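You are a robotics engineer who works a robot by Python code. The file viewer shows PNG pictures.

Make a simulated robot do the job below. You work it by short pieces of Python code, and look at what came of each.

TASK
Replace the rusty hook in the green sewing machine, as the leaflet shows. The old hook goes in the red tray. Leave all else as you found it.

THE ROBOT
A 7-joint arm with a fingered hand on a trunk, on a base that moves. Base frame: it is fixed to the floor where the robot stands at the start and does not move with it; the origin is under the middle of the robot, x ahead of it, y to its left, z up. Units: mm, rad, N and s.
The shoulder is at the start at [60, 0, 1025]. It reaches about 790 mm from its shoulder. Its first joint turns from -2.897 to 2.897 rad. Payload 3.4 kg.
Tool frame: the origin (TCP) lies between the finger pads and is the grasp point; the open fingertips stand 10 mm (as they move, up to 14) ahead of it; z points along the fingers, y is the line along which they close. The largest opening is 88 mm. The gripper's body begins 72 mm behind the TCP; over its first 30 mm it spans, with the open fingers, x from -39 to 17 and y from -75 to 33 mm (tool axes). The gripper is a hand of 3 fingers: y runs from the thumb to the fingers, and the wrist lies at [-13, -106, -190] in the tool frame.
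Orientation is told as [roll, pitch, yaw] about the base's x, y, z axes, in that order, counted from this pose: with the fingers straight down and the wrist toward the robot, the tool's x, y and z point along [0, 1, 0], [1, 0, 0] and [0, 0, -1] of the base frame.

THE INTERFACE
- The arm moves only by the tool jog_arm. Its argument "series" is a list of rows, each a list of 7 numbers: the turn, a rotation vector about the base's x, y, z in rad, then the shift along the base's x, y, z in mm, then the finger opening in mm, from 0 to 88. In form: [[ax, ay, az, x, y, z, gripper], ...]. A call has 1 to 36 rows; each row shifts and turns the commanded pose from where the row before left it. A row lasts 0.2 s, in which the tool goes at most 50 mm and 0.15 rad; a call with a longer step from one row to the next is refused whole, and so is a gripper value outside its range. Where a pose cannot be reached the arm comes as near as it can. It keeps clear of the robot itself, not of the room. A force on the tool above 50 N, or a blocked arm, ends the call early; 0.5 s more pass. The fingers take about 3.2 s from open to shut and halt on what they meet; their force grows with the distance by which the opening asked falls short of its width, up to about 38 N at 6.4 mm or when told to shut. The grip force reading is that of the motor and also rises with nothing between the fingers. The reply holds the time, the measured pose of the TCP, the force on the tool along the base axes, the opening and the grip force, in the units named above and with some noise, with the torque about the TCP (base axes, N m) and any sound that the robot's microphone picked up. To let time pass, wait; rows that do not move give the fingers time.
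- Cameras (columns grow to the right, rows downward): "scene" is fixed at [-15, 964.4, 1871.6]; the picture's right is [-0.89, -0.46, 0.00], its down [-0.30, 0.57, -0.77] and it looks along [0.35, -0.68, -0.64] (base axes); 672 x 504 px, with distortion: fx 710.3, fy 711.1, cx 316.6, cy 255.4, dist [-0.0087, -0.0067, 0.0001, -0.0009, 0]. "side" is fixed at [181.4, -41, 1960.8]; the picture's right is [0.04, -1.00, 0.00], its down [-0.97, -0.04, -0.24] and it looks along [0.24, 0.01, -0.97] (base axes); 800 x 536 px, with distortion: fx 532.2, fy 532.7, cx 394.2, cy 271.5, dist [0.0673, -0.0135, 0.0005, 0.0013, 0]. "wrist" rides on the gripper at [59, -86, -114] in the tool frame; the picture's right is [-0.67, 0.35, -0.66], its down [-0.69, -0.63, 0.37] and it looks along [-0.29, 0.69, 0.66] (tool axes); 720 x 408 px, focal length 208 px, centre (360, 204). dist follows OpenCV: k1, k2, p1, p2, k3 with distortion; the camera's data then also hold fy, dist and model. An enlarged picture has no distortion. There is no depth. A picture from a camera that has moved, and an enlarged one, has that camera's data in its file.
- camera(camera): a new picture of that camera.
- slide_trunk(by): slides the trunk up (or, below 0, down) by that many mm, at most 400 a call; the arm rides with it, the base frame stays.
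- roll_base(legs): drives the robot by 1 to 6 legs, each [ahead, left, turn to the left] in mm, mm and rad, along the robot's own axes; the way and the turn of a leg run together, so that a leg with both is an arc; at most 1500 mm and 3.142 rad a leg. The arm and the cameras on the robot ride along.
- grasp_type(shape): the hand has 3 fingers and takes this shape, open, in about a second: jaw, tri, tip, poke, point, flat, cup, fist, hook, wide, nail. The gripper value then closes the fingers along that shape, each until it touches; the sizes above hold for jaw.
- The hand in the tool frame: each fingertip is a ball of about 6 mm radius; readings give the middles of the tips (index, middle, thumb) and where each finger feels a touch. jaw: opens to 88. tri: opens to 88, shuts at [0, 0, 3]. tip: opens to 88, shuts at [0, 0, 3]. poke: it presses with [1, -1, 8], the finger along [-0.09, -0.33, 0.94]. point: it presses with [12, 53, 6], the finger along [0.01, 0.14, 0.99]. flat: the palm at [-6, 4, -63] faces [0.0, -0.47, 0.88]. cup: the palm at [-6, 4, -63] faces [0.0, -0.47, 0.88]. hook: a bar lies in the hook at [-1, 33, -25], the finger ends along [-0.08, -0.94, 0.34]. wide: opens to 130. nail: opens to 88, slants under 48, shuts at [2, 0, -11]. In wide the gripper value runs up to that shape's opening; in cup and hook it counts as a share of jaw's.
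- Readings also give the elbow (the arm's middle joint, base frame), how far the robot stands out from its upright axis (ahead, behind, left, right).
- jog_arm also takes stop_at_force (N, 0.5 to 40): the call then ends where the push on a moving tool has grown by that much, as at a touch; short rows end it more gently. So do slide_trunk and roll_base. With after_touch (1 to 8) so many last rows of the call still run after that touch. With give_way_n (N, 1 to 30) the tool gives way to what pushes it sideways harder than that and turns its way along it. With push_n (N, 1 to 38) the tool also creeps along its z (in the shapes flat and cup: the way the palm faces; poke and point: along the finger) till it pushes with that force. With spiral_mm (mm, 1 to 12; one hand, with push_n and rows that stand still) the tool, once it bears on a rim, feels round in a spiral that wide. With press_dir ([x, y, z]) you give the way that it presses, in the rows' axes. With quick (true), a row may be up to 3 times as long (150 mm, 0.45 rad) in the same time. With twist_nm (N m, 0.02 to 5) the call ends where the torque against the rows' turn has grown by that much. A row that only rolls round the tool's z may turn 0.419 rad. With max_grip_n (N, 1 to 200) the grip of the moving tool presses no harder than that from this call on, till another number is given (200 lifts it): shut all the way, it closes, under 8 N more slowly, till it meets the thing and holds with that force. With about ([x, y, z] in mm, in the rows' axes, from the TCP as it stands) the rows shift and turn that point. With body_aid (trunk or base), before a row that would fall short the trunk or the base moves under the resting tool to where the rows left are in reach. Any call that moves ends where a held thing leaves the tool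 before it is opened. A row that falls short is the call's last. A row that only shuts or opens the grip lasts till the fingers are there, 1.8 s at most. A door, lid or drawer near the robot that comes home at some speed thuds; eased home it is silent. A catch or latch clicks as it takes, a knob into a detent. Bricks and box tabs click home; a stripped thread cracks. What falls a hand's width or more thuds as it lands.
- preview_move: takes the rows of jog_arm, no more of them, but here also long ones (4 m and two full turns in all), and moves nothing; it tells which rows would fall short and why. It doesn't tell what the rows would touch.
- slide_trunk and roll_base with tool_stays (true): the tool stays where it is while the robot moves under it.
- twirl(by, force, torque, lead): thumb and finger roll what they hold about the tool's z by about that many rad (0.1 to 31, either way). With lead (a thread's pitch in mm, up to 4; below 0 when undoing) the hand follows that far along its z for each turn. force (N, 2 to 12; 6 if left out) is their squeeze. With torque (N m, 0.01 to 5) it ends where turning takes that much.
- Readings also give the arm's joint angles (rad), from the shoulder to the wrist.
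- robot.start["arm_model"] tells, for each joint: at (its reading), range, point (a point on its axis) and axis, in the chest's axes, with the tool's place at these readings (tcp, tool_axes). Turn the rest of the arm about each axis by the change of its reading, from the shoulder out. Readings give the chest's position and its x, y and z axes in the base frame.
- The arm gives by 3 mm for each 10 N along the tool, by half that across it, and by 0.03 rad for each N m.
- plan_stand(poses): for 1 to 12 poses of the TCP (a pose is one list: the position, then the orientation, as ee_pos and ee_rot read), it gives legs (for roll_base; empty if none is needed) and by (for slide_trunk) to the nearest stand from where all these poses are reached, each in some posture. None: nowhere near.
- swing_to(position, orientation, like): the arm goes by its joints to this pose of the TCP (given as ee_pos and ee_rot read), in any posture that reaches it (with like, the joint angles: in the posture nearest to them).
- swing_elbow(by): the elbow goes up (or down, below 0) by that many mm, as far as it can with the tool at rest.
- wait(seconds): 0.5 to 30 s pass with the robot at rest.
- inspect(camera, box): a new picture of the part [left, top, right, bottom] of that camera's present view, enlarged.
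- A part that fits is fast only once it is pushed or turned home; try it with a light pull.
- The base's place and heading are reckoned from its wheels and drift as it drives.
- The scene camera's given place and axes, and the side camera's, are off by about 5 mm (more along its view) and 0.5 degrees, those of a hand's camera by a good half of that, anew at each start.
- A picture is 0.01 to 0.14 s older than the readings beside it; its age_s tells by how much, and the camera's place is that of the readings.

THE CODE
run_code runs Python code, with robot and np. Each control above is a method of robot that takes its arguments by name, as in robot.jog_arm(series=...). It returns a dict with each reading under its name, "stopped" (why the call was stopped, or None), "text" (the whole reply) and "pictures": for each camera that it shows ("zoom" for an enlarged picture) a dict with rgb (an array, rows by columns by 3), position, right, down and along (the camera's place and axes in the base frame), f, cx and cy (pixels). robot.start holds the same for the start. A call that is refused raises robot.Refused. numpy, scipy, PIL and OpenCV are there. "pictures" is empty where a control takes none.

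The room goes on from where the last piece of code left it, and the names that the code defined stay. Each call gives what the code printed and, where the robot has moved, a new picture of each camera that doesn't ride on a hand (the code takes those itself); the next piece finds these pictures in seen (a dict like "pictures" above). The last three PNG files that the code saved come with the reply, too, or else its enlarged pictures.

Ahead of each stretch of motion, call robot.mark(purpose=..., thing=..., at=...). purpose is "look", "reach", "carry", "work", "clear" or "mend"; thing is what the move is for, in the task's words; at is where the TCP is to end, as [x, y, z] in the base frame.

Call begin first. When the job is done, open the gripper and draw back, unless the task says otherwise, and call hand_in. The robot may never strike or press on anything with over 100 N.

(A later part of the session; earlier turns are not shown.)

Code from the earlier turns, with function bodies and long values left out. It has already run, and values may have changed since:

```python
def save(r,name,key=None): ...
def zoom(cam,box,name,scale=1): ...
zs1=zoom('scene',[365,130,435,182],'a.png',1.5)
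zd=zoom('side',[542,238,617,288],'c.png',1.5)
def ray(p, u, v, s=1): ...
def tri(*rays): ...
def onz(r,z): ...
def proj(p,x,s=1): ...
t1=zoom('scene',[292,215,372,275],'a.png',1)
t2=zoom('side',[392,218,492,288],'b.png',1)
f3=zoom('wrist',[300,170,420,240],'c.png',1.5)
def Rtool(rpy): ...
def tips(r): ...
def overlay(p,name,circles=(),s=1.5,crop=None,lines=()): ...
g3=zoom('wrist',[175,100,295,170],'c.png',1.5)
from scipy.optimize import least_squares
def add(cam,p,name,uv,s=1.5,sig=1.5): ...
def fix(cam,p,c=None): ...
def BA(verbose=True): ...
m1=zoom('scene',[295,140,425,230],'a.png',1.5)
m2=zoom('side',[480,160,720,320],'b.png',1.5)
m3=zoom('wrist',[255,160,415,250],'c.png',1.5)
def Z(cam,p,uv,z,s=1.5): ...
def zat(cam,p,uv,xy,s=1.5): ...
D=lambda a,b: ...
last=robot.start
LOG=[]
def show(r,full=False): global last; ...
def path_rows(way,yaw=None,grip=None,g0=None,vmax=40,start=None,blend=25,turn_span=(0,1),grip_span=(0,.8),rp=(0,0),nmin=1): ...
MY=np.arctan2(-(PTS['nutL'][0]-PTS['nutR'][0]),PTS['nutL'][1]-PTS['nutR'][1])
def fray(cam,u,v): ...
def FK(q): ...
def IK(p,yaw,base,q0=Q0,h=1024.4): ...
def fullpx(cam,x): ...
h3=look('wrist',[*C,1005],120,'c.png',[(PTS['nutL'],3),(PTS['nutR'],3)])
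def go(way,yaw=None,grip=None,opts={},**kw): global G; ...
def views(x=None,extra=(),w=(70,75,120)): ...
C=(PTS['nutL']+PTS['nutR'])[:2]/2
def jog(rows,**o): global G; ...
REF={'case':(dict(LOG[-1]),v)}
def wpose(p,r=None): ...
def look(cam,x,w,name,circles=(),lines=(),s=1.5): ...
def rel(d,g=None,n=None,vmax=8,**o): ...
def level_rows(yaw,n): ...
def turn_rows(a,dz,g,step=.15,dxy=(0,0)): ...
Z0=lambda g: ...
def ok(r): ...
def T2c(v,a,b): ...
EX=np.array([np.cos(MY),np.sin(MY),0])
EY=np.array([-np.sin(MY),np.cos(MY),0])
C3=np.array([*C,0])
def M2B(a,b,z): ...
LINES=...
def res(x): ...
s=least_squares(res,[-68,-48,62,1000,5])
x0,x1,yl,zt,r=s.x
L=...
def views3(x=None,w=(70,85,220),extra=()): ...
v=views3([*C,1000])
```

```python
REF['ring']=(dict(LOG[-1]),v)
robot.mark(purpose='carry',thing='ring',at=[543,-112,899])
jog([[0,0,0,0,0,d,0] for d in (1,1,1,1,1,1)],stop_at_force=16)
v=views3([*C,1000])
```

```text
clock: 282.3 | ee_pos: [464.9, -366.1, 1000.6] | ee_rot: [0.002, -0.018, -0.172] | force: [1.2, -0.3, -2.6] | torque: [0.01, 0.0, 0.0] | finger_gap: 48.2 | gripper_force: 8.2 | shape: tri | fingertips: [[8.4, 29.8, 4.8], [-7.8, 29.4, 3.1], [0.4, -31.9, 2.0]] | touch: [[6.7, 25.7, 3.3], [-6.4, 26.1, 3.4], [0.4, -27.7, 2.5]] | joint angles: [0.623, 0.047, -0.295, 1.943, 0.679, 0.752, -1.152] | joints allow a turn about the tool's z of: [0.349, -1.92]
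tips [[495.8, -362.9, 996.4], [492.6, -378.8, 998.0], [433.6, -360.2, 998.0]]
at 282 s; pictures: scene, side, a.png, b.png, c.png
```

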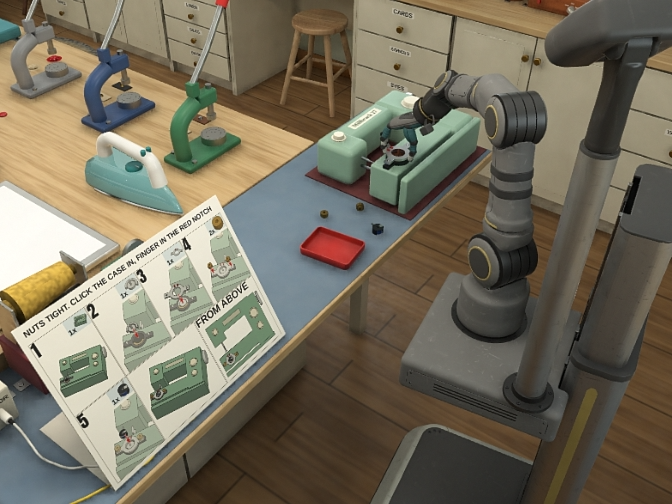

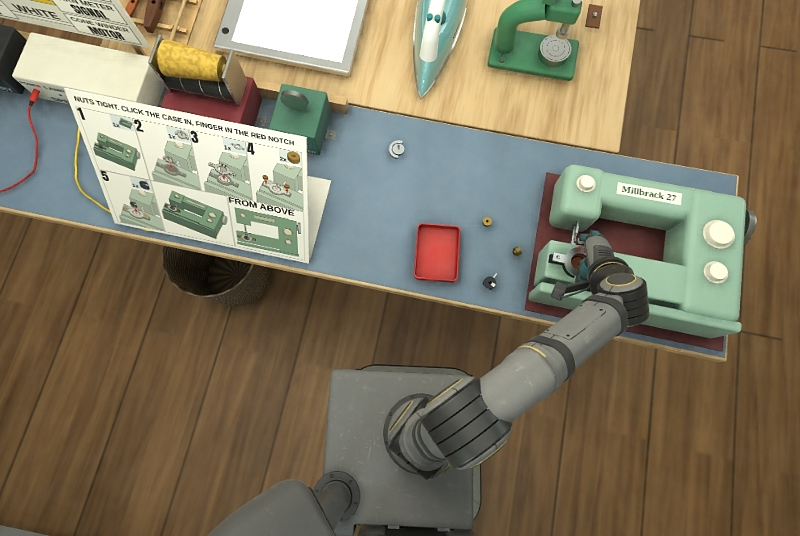

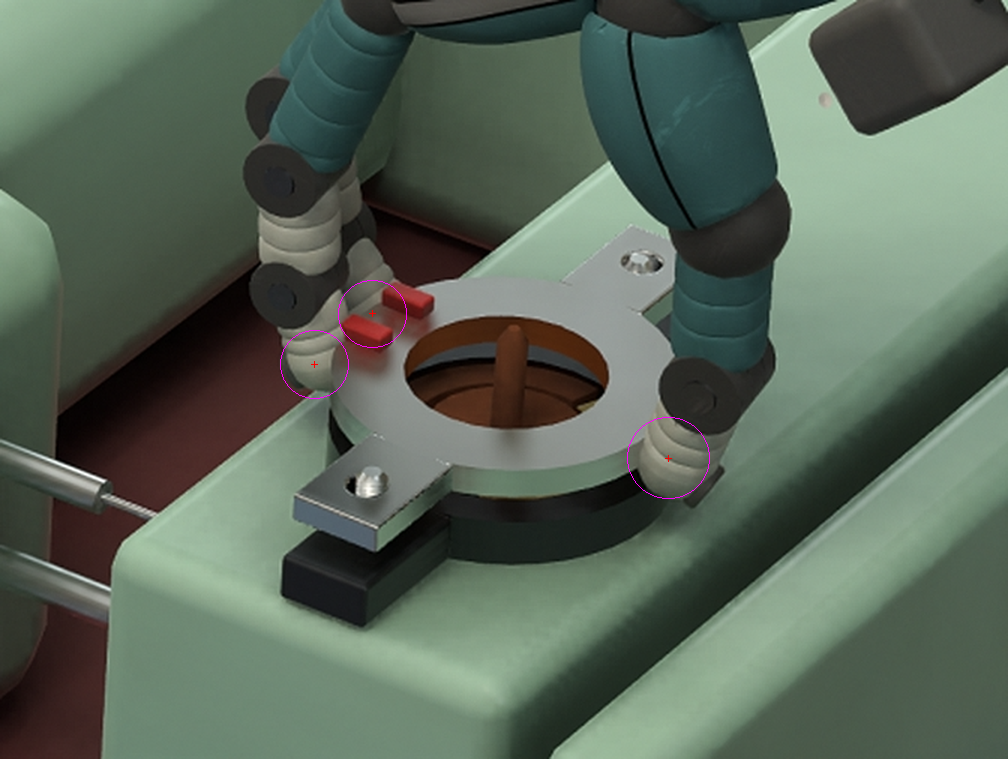

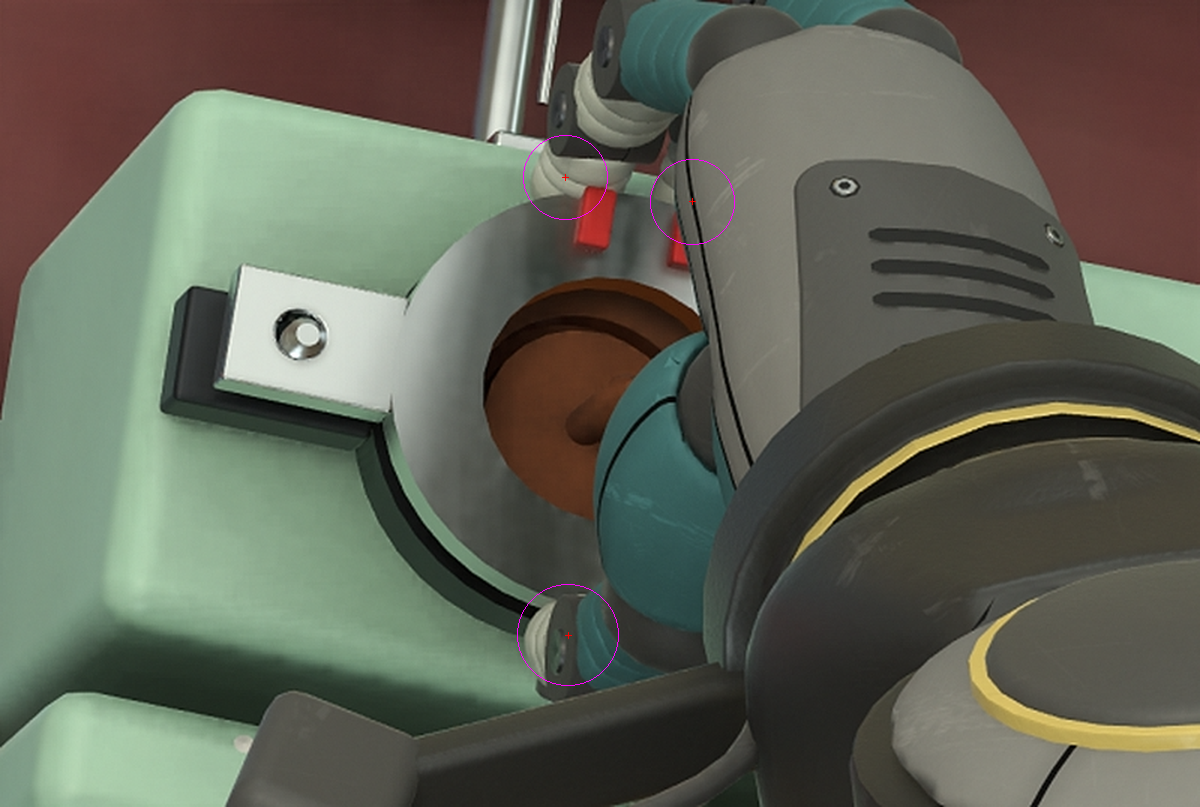

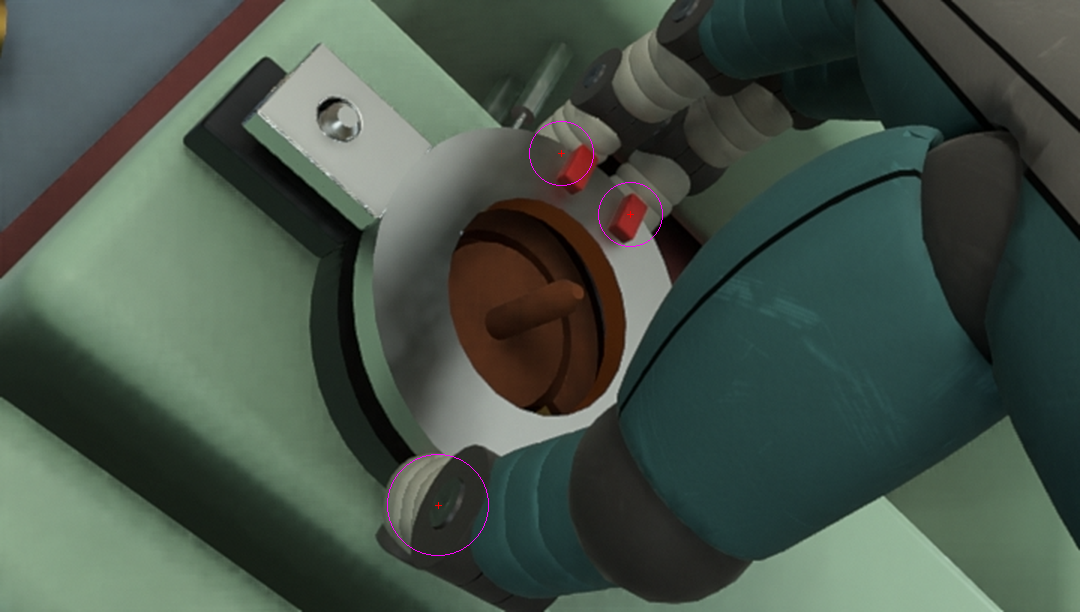

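```python
jog([[0,0,.008,0,0,1,0],[0,0,.007,0,0,1.5,0]]+[[0,0,0,0,0,d,0] for d in (1.5,2,2,3,4,5,5,3)],stop_at_force=10)
v=views3([*C,1015])
# tray rim, from the start pictures: rounded rectangle fit to the outer top edge / silhouettes
TL=[('side',t2,(255,41),(510,60)),('side',t2,(541,100),(521,450)),('side',t2,(212,80),(187,420)),('scene',t1,(255,99),(590,216)),('scene',t1,(80,245),(205,108)),('wrist',g3,(245,212),(595,87)),('wrist',g3,(655,104),(860,320))]
def res(x):
    xf,yl,yr,zt,a=x;e1=np.array([np.cos(a),np.sin(a),0]);e2=np.array([-np.sin(a),np.cos(a),0]);r=1.5
    cs=np.array([np.array([505,-110,0])+e1*i+e2*j+[0,0,z] for i in (xf-r,-58) for j in (yl-r,yr+r) for z in (888,zt-r)]);out=[]
    for cam,p,a,b in TL:
        o,d1=ray(fix(cam,p),*a,1.5 if cam=='wrist' else 1);_,d2=ray(fix(cam,p),*b,1.5 if cam=='wrist' else 1);n=np.cross(d1,d2);n/=np.linalg.norm(n)
        if (cs.mean(0)-o)@n>0:n=-n
        out.append(((cs-o)@n).max()+r)
    return out
s=least_squares(res,[60,45,-45,895,-.04]);print(s.x,s.fun);TRAY=s.x
```

```text
clock: 284.8 | ee_pos: [464.3, -367.1, 1030.5] | ee_rot: [-0.004, -0.021, -0.156] | force: [-0.6, 0.1, -0.2] | torque: [-0.01, -0.04, 0.0] | finger_gap: 48.1 | gripper_force: 8.2 | shape: tri | fingertips: [[7.4, 30.0, 2.9], [-7.8, 29.4, 3.1], [0.4, -31.9, 2.0]] | touch: [[7.5, 25.8, 3.4], [-6.3, 25.7, 3.3], [1.3, -28.6, 2.4]] | joint angles: [0.62, 0.021, -0.297, 1.88, 0.623, 0.824, -1.093] | joints allow a turn about the tool's z of: [2.967, -1.745]
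tips [[495.1, -364.5, 1028.2], [492.2, -379.4, 1028.0], [432.9, -361.8, 1027.8]]
[ 58.524  44.845 -44.063 899.751  -0.045] [ 0.196 -0.017 -0.064  0.025 -0.22   0.072  0.002]
at 285 s; pictures: scene, side, a.png, b.png, c.png
```

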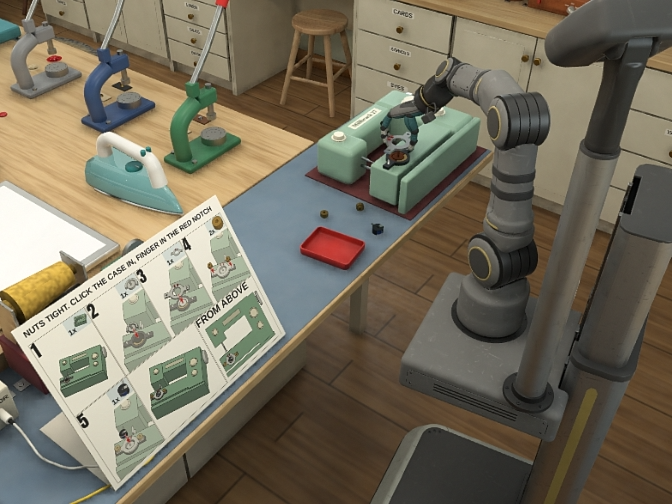

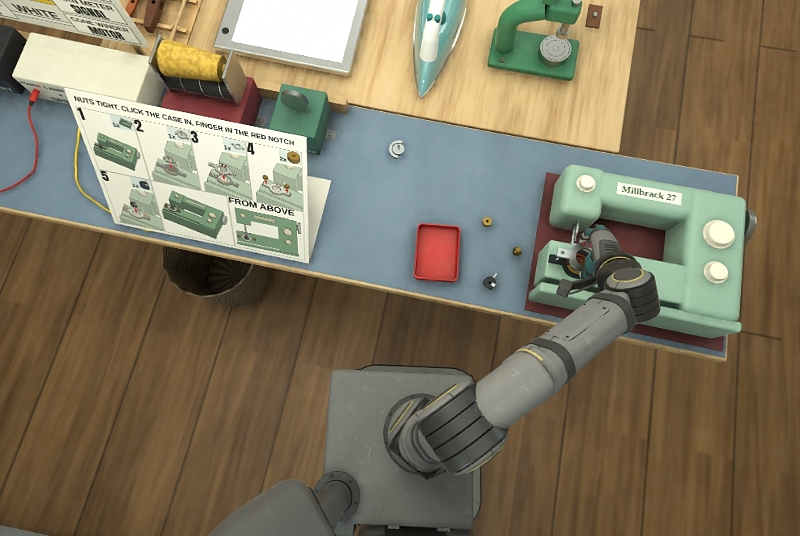

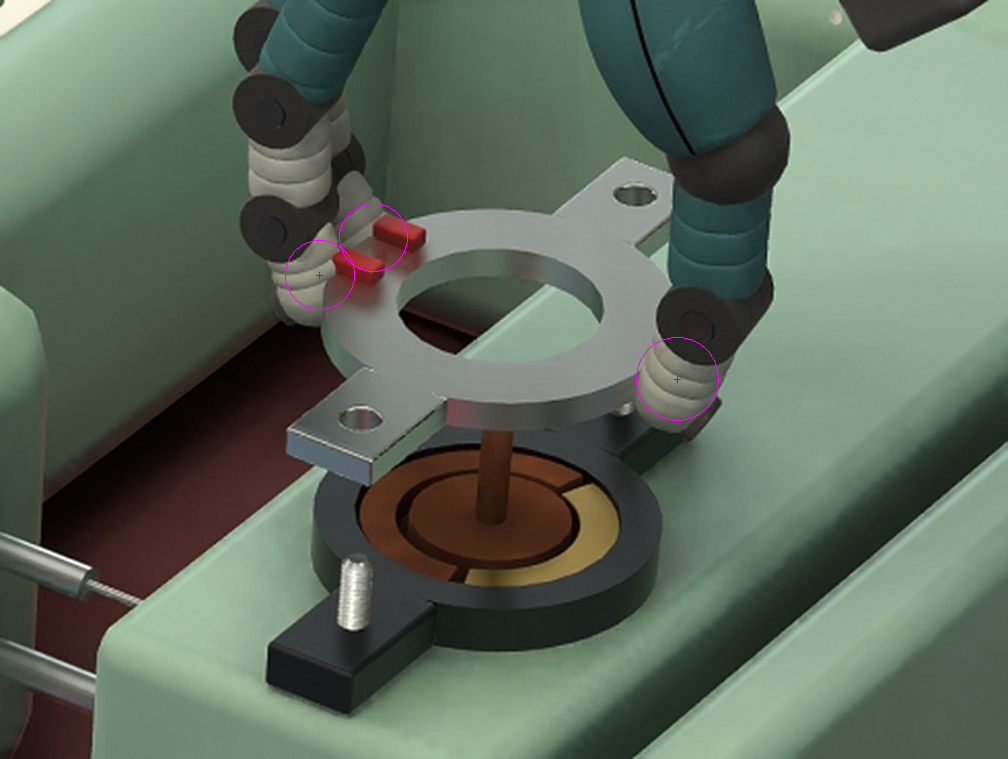

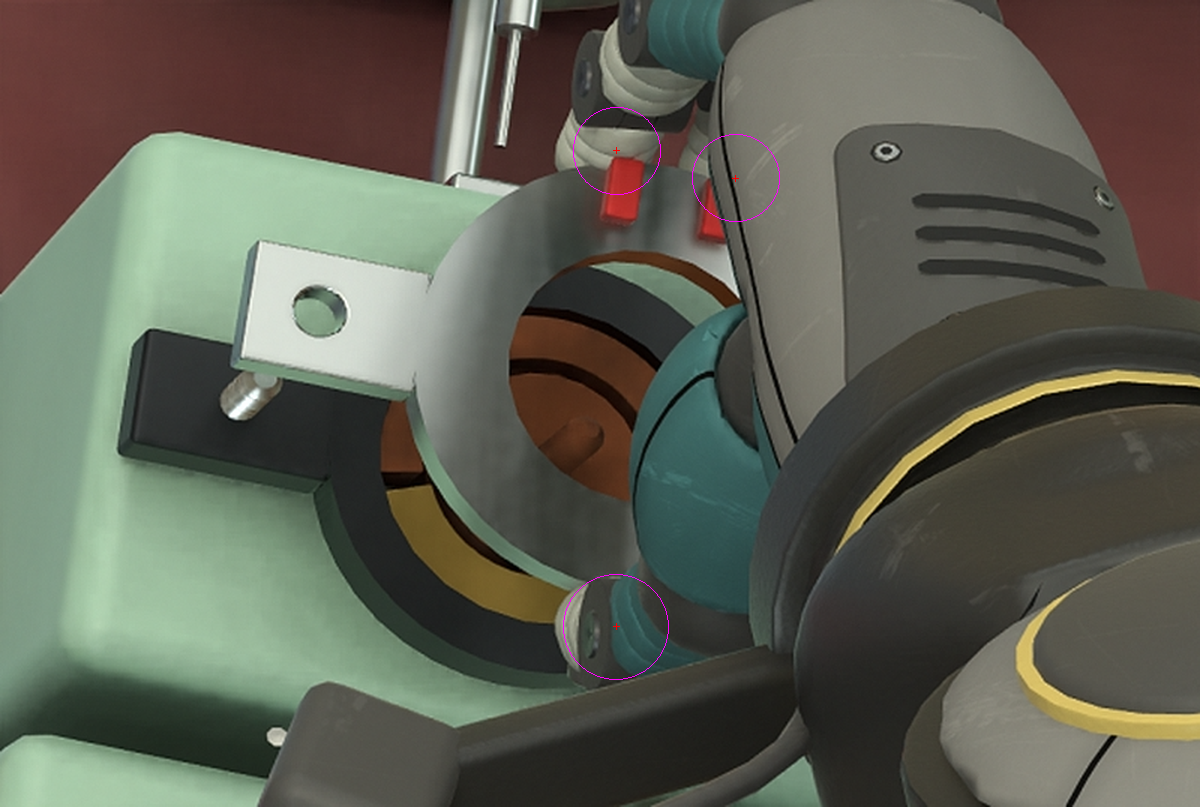

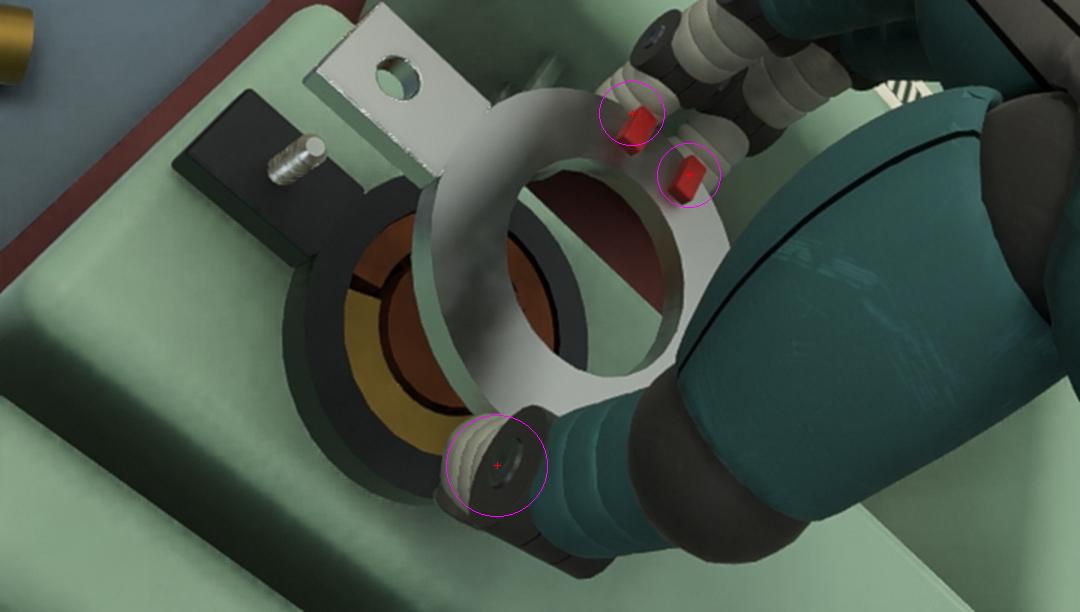

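```python
REF['ring_up']=(dict(LOG[-1]),v)
hl=T2c(v,(360,418),(320,310))[0];hr=Z('scene',v[0],(634,194),hl[2]);print(hl,hr,np.linalg.norm(hl-hr),np.arctan2(-(hl-hr)[0],(hl-hr)[1]))
PR=np.array([544.5,-111.4])
p=last['ee_pos']
ok(go([[490,-270,1036],[*PR,985],[*PR,912]],-0.02,0,rp=(0,-.02),blend=50,vmax=28,turn_span=(0,.7)))
v=views3(np.array(last['ee_pos'])-[0,0,5],w=(90,85,300))
```

```text
[ 472.023 -325.926 1029.366] [ 459.31  -409.048 1029.366] 84.0888350780769 -0.15176564072654164
clock: 288.5 | ee_pos: [542.9, -107.1, 912.3] | ee_rot: [0.008, -0.025, -0.018] | force: [0.1, -0.5, -1.2] | torque: [0.02, 0.01, 0.01] | finger_gap: 48.1 | gripper_force: 8.0 | shape: tri | fingertips: [[6.7, 30.3, 3.2], [-7.9, 29.6, 4.5], [0.4, -31.9, 2.0]] | touch: [[7.3, 26.7, 2.1], [-6.4, 25.5, 2.7], [1.3, -26.7, 2.0]] | joint angles: [0.328, 0.023, 0.222, 2.295, 0.351, 0.166, -0.414] | joints allow a turn about the tool's z of: [0.0, 0.0]
tips [[573.4, -100.9, 909.9], [572.5, -115.5, 908.5], [511.1, -106.1, 909.5]]
at 289 s; pictures: scene, side, a.png, b.png, c.png
```

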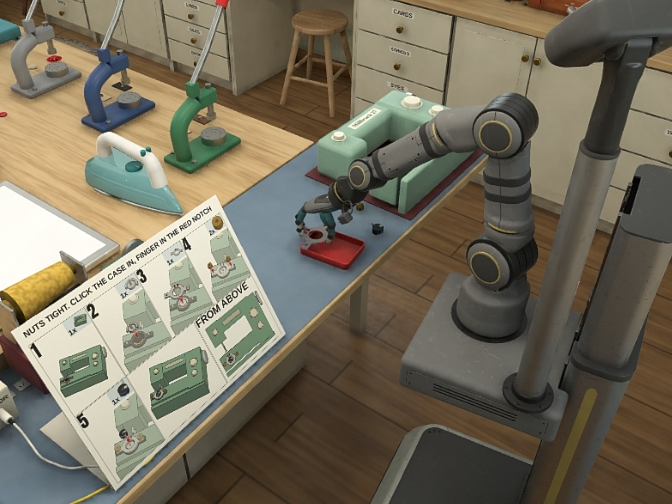

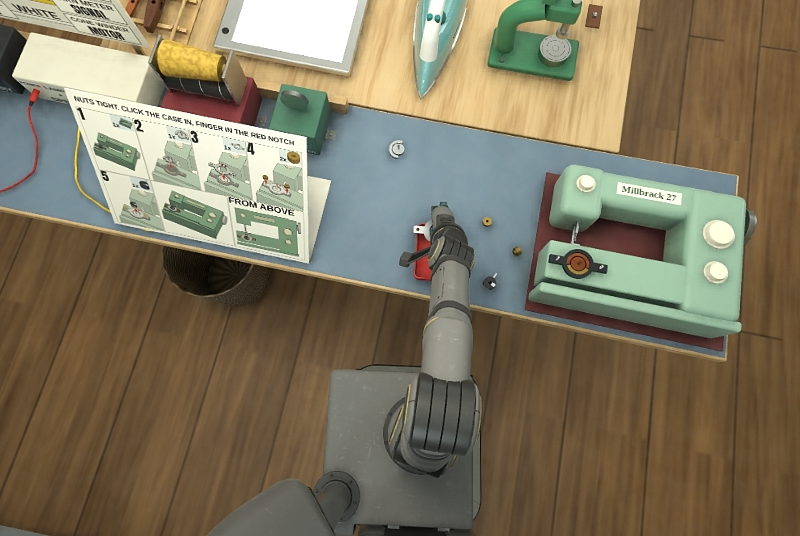

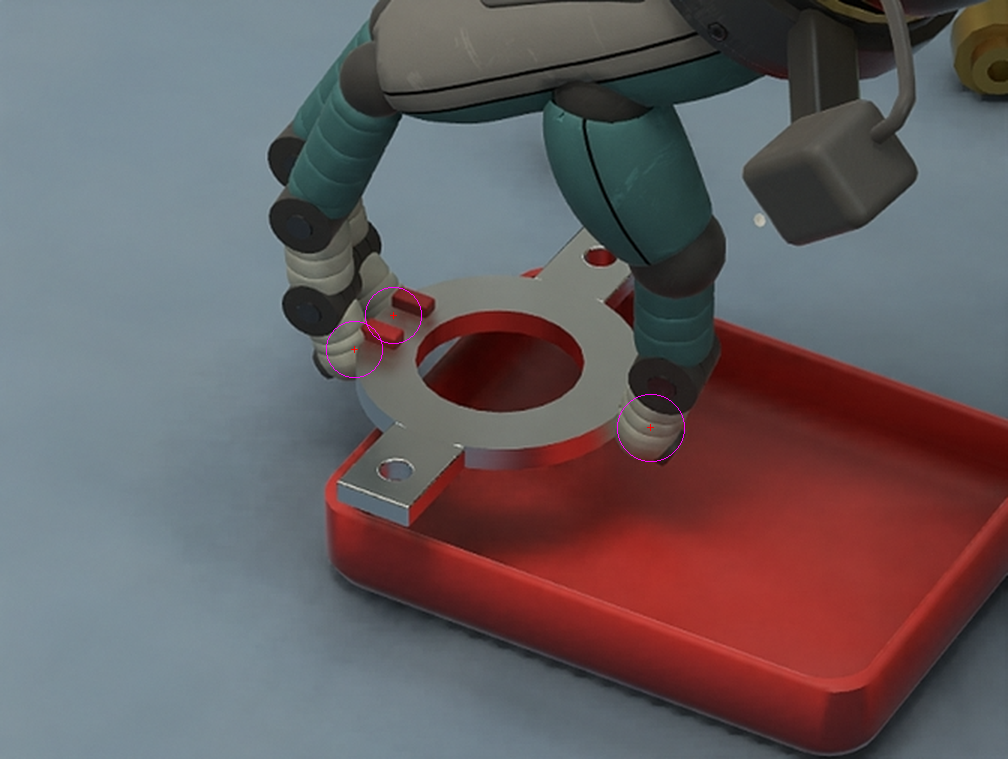

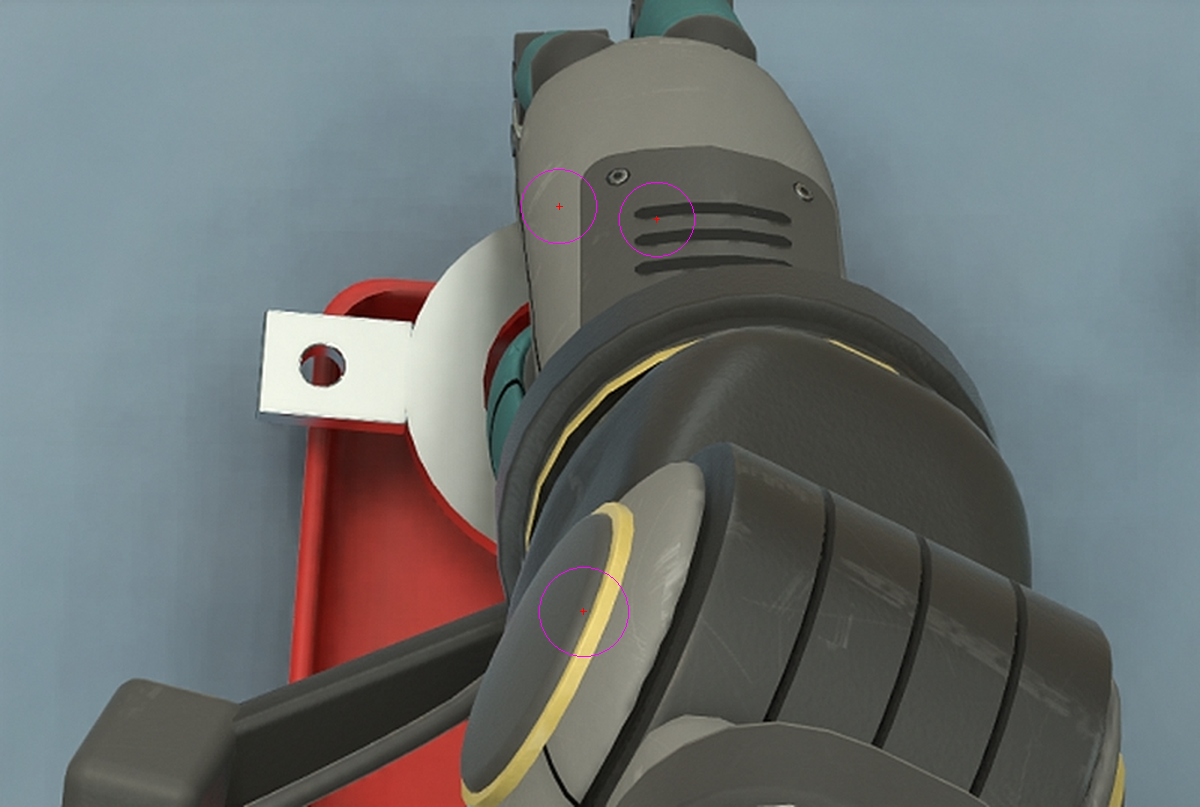

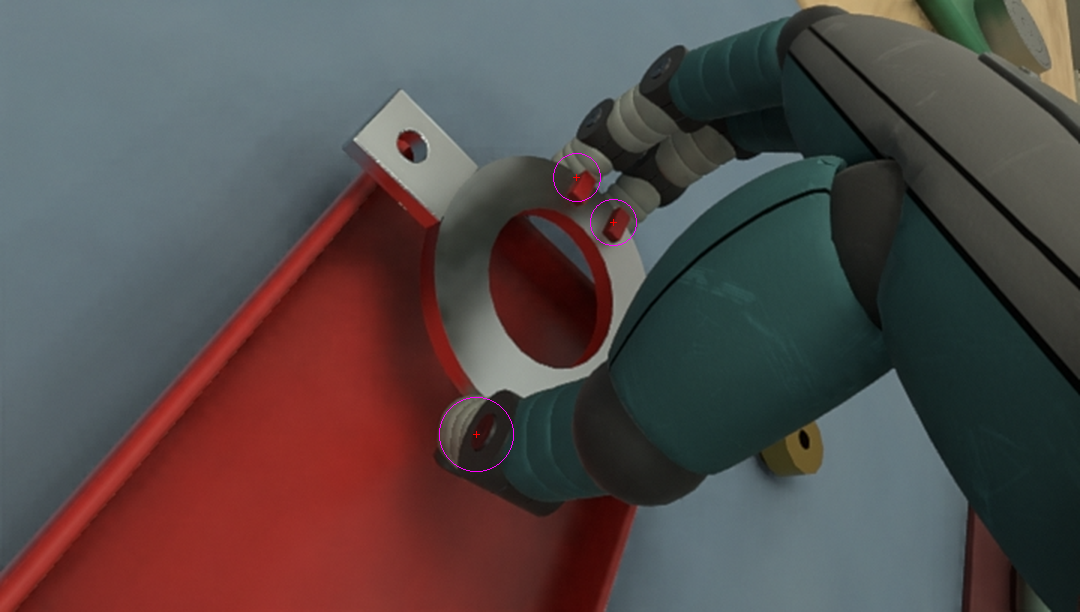

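```python
def ringpose(v,a,b,c):
    hl=T2c(v,a,b)[0];o,d=ray(fix('scene',v[0]),*c,1.5)
    t0=(hl-o)@d;h=np.linalg.norm(o+d*t0-hl);hr=o+d*(t0+np.sqrt(80.1**2-h*h))
    e=hl-hr;print('L',hl,'R',hr,'centre',(hl+hr)/2,'yaw',np.arctan2(-e[0],e[1]),'roll',e[2]/80);return hl,hr
ringpose(REF['ring_up'][1],(360,418),(320,310),(634,194))
hl,hr=ringpose(v,(395,469),(322,365),(599,256))
oh_s=look('scene',[*C,995],50,'a.png');oh_d=look('side',[*C,995],50,'b.png')
nh_d=look('side',[740,-19,890],50,'c.png')
```

```text
L [ 472.023 -325.926 1029.366] R [ 457.803 -404.708 1032.035] centre [ 464.913 -365.317 1030.7  ] yaw -0.1785783514861453 roll -0.03335840939743377
L [545.705 -66.524 914.92 ] R [ 542.862 -146.536  912.486] centre [ 544.283 -106.53   913.703] yaw -0.035517009719666856 roll 0.030424338854457743
at 289 s; pictures: a.png, b.png, c.png
```

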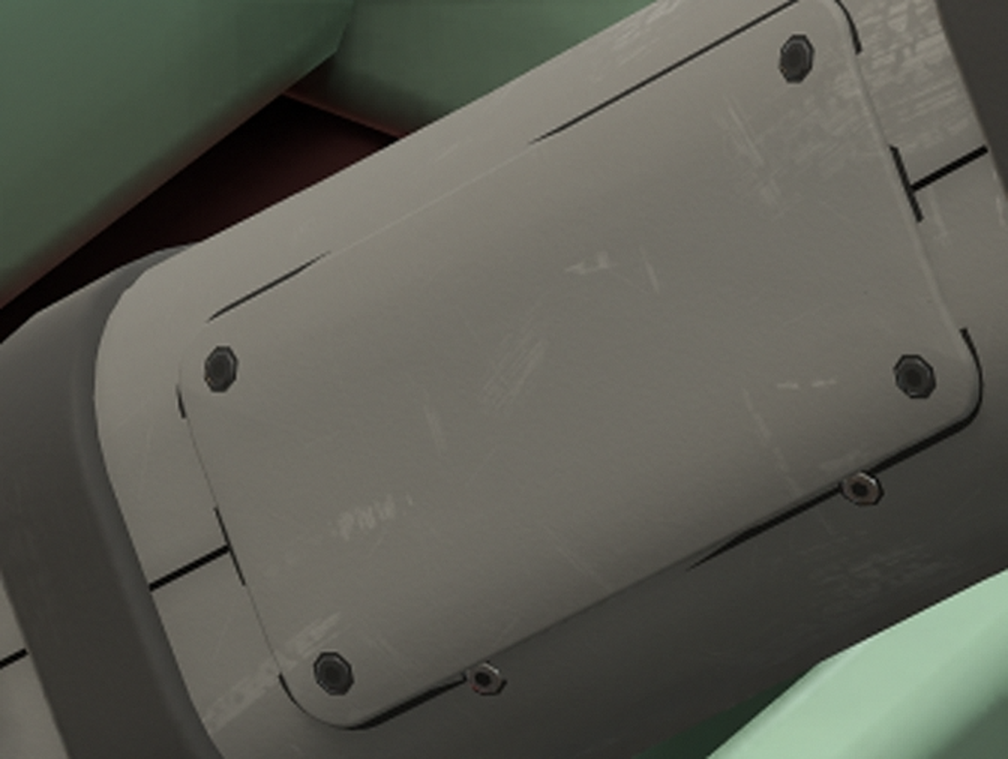

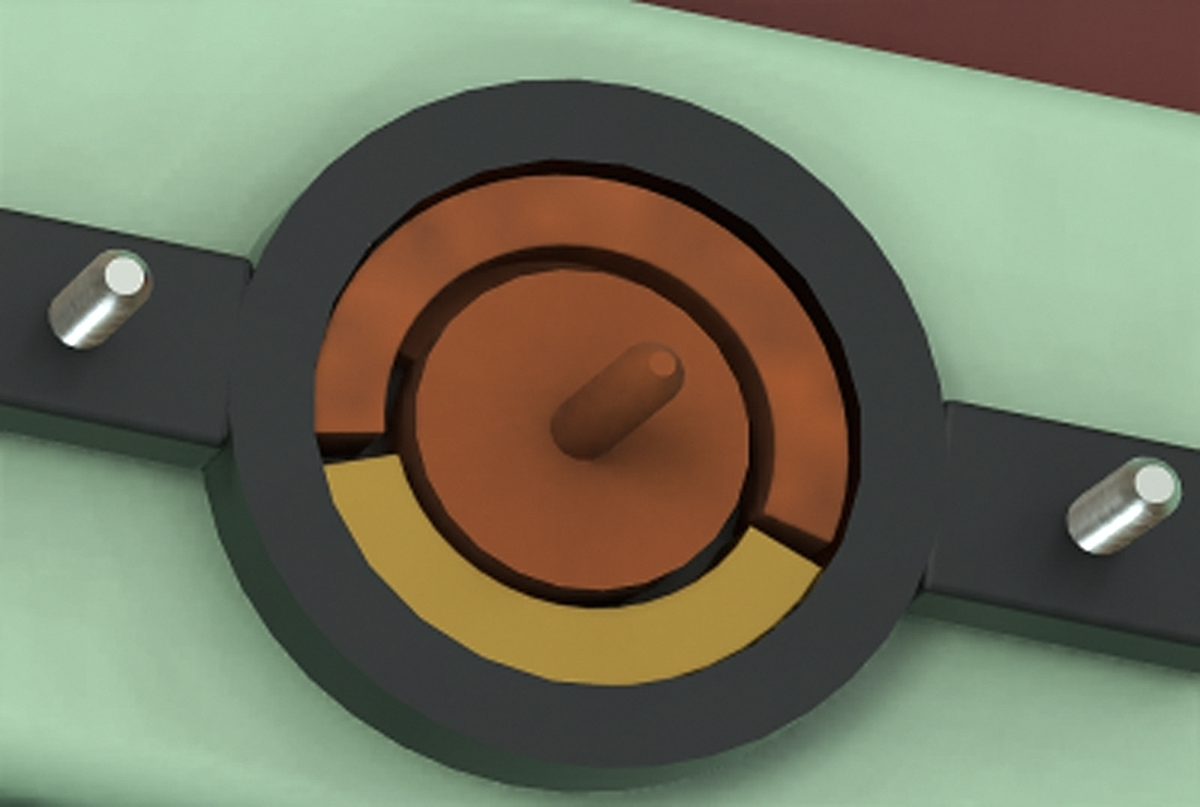

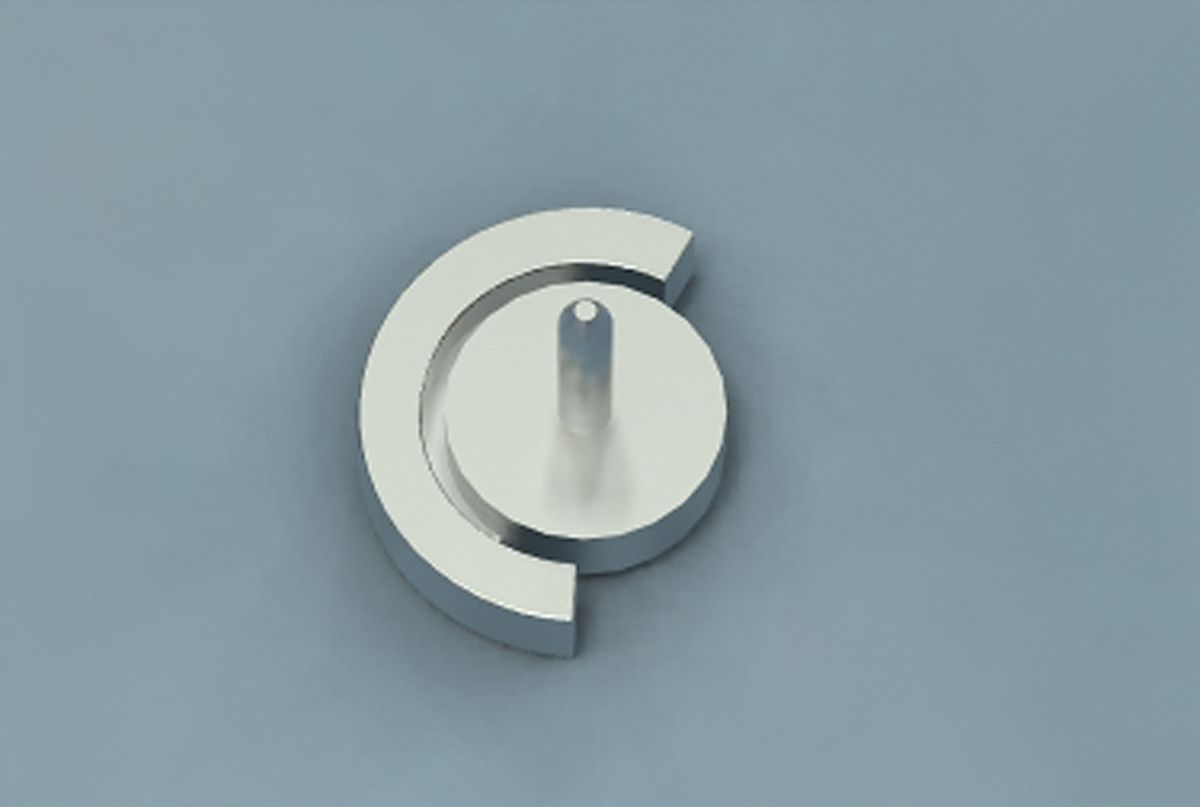

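```python
jog([[-.003,0,0,.1,-2.0,-1.5,0],[-.003,0,0,.1,-2.0,-2,0],[0,0,0,0,-.3,-2,0]]+[[0,0,0,0,0,-0.8,0]]*12,stop_at_force=2)
v=views3(np.array(last['ee_pos'])-[0,0,5],w=(90,85,300))
```

```text
clock: 291.0 | ee_pos: [542.8, -114.3, 903.3] | ee_rot: [-0.003, -0.026, -0.018] | force: [-0.2, 0.2, -0.6] | torque: [-0.03, -0.01, 0.0] | finger_gap: 47.8 | gripper_force: 7.6 | shape: tri | fingertips: [[7.7, 30.2, 2.9], [-7.9, 29.6, 4.5], [-0.4, -30.2, 1.9]] | touch: [[6.3, 28.0, 2.6], [-6.1, 25.8, 3.2], [1.1, -26.9, 1.7]] | joint angles: [0.349, 0.051, 0.227, 2.297, 0.396, 0.14, -0.483] | joints allow a turn about the tool's z of: [0.0, 0.0] | stopped in row 10: the force on the tool changed by as much as was asked; the commanded pose now lies on the row's line, as far along as the tool got
tips [[573.2, -107.2, 901.2], [572.4, -122.7, 899.6], [512.7, -114.2, 900.6]]
at 291 s; pictures: scene, side, a.png, b.png, c.png
```

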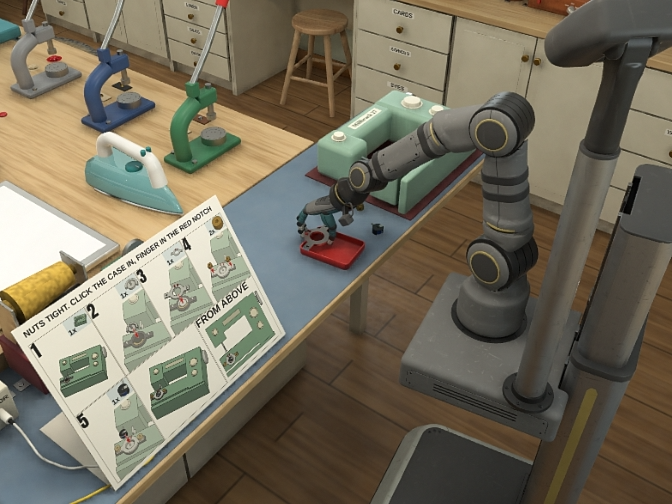

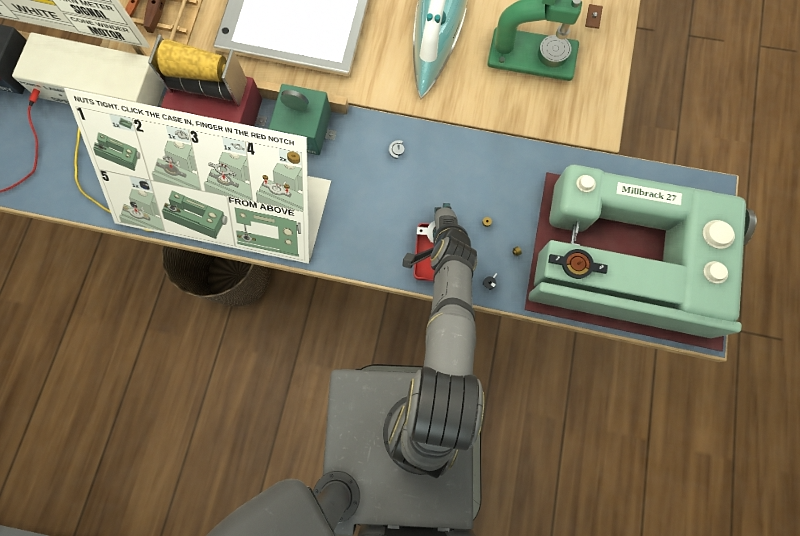

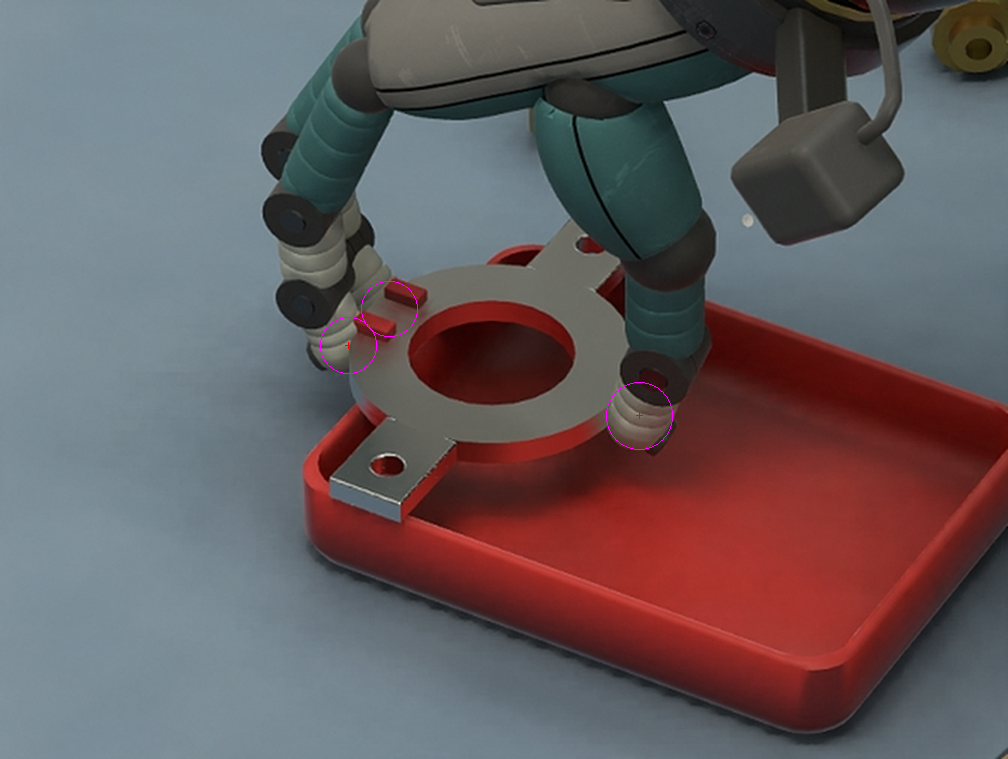

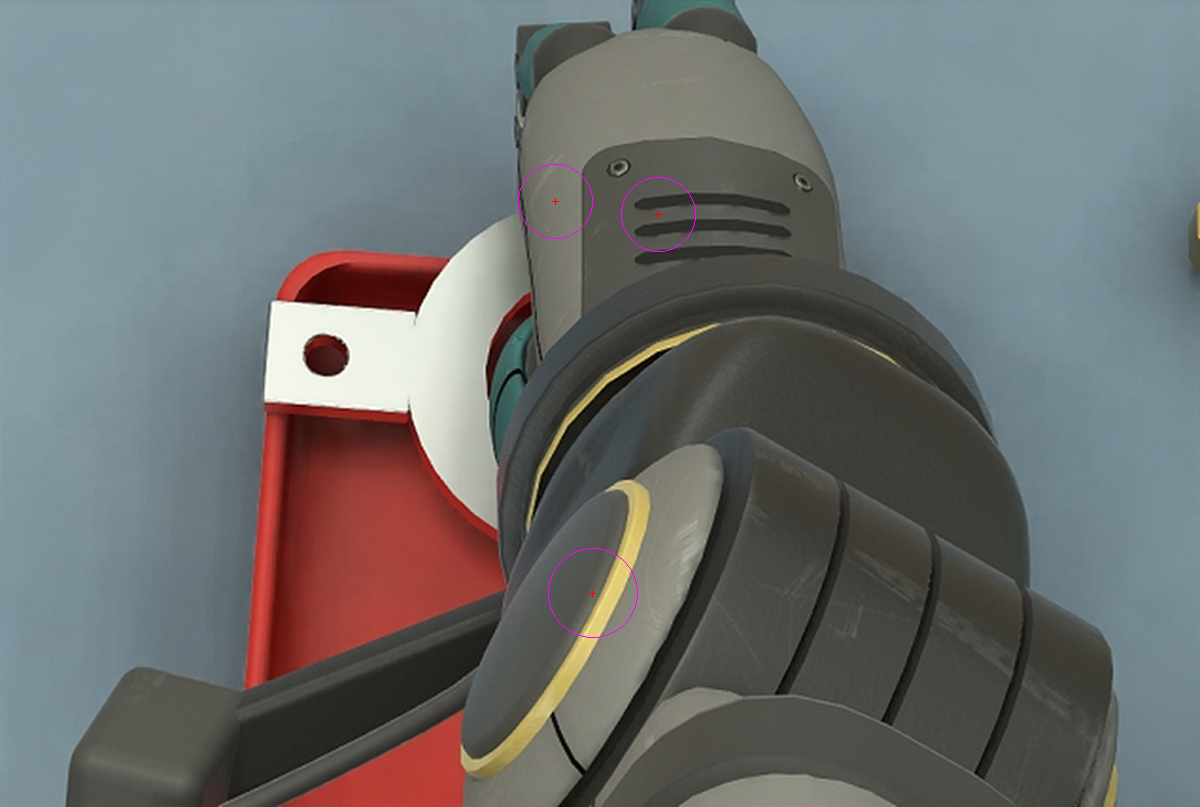

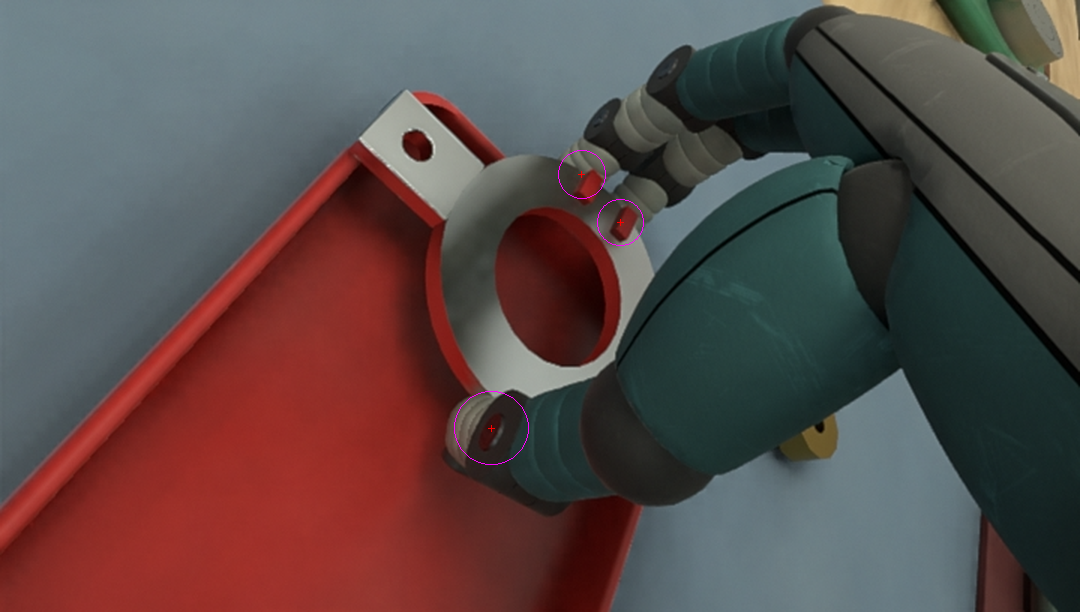

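```python
hl,hr=ringpose(v,(388,465),(326,355),(591,244))
jog([[0,0,0,0,1.0,0.2,0],[0,0,0,0,1.2,0,0],Z0(0)]+[[0,0,0,0,0,-0.5,0]]*6,stop_at_force=2)
v=views3(np.array(last['ee_pos'])-[0,0,5],w=(90,85,300))
```

```text
L [546.464 -73.662 905.024] R [ 543.326 -153.7    904.876] centre [ 544.895 -113.681  904.95 ] yaw -0.03918851128499687 roll 0.0018497029881217486
clock: 293.5 | ee_pos: [544.3, -112.6, 900.8] | ee_rot: [-0.003, -0.026, -0.018] | force: [0.4, 0.7, -1.1] | torque: [-0.04, 0.02, -0.01] | finger_gap: 41.4 | gripper_force: 7.7 | shape: tri | fingertips: [[7.3, 26.2, 3.0], [-8.1, 25.8, 3.3], [0.3, -26.3, 1.4]] | touch: [[6.5, 23.8, 0.2], [-6.2, 22.2, 1.4], [1.2, -28.0, -14.4]] | joint angles: [0.339, 0.056, 0.223, 2.299, 0.375, 0.131, -0.456] | joints allow a turn about the tool's z of: [0.0, 0.0] | stopped in row 9: the force on the tool changed by as much as was asked; the commanded pose now lies on the row's line, as far along as the tool got
tips [[570.7, -105.8, 898.5], [570.0, -121.2, 898.2], [518.1, -111.8, 898.7]]
at 294 s; pictures: scene, side, a.png, b.png, c.png
```

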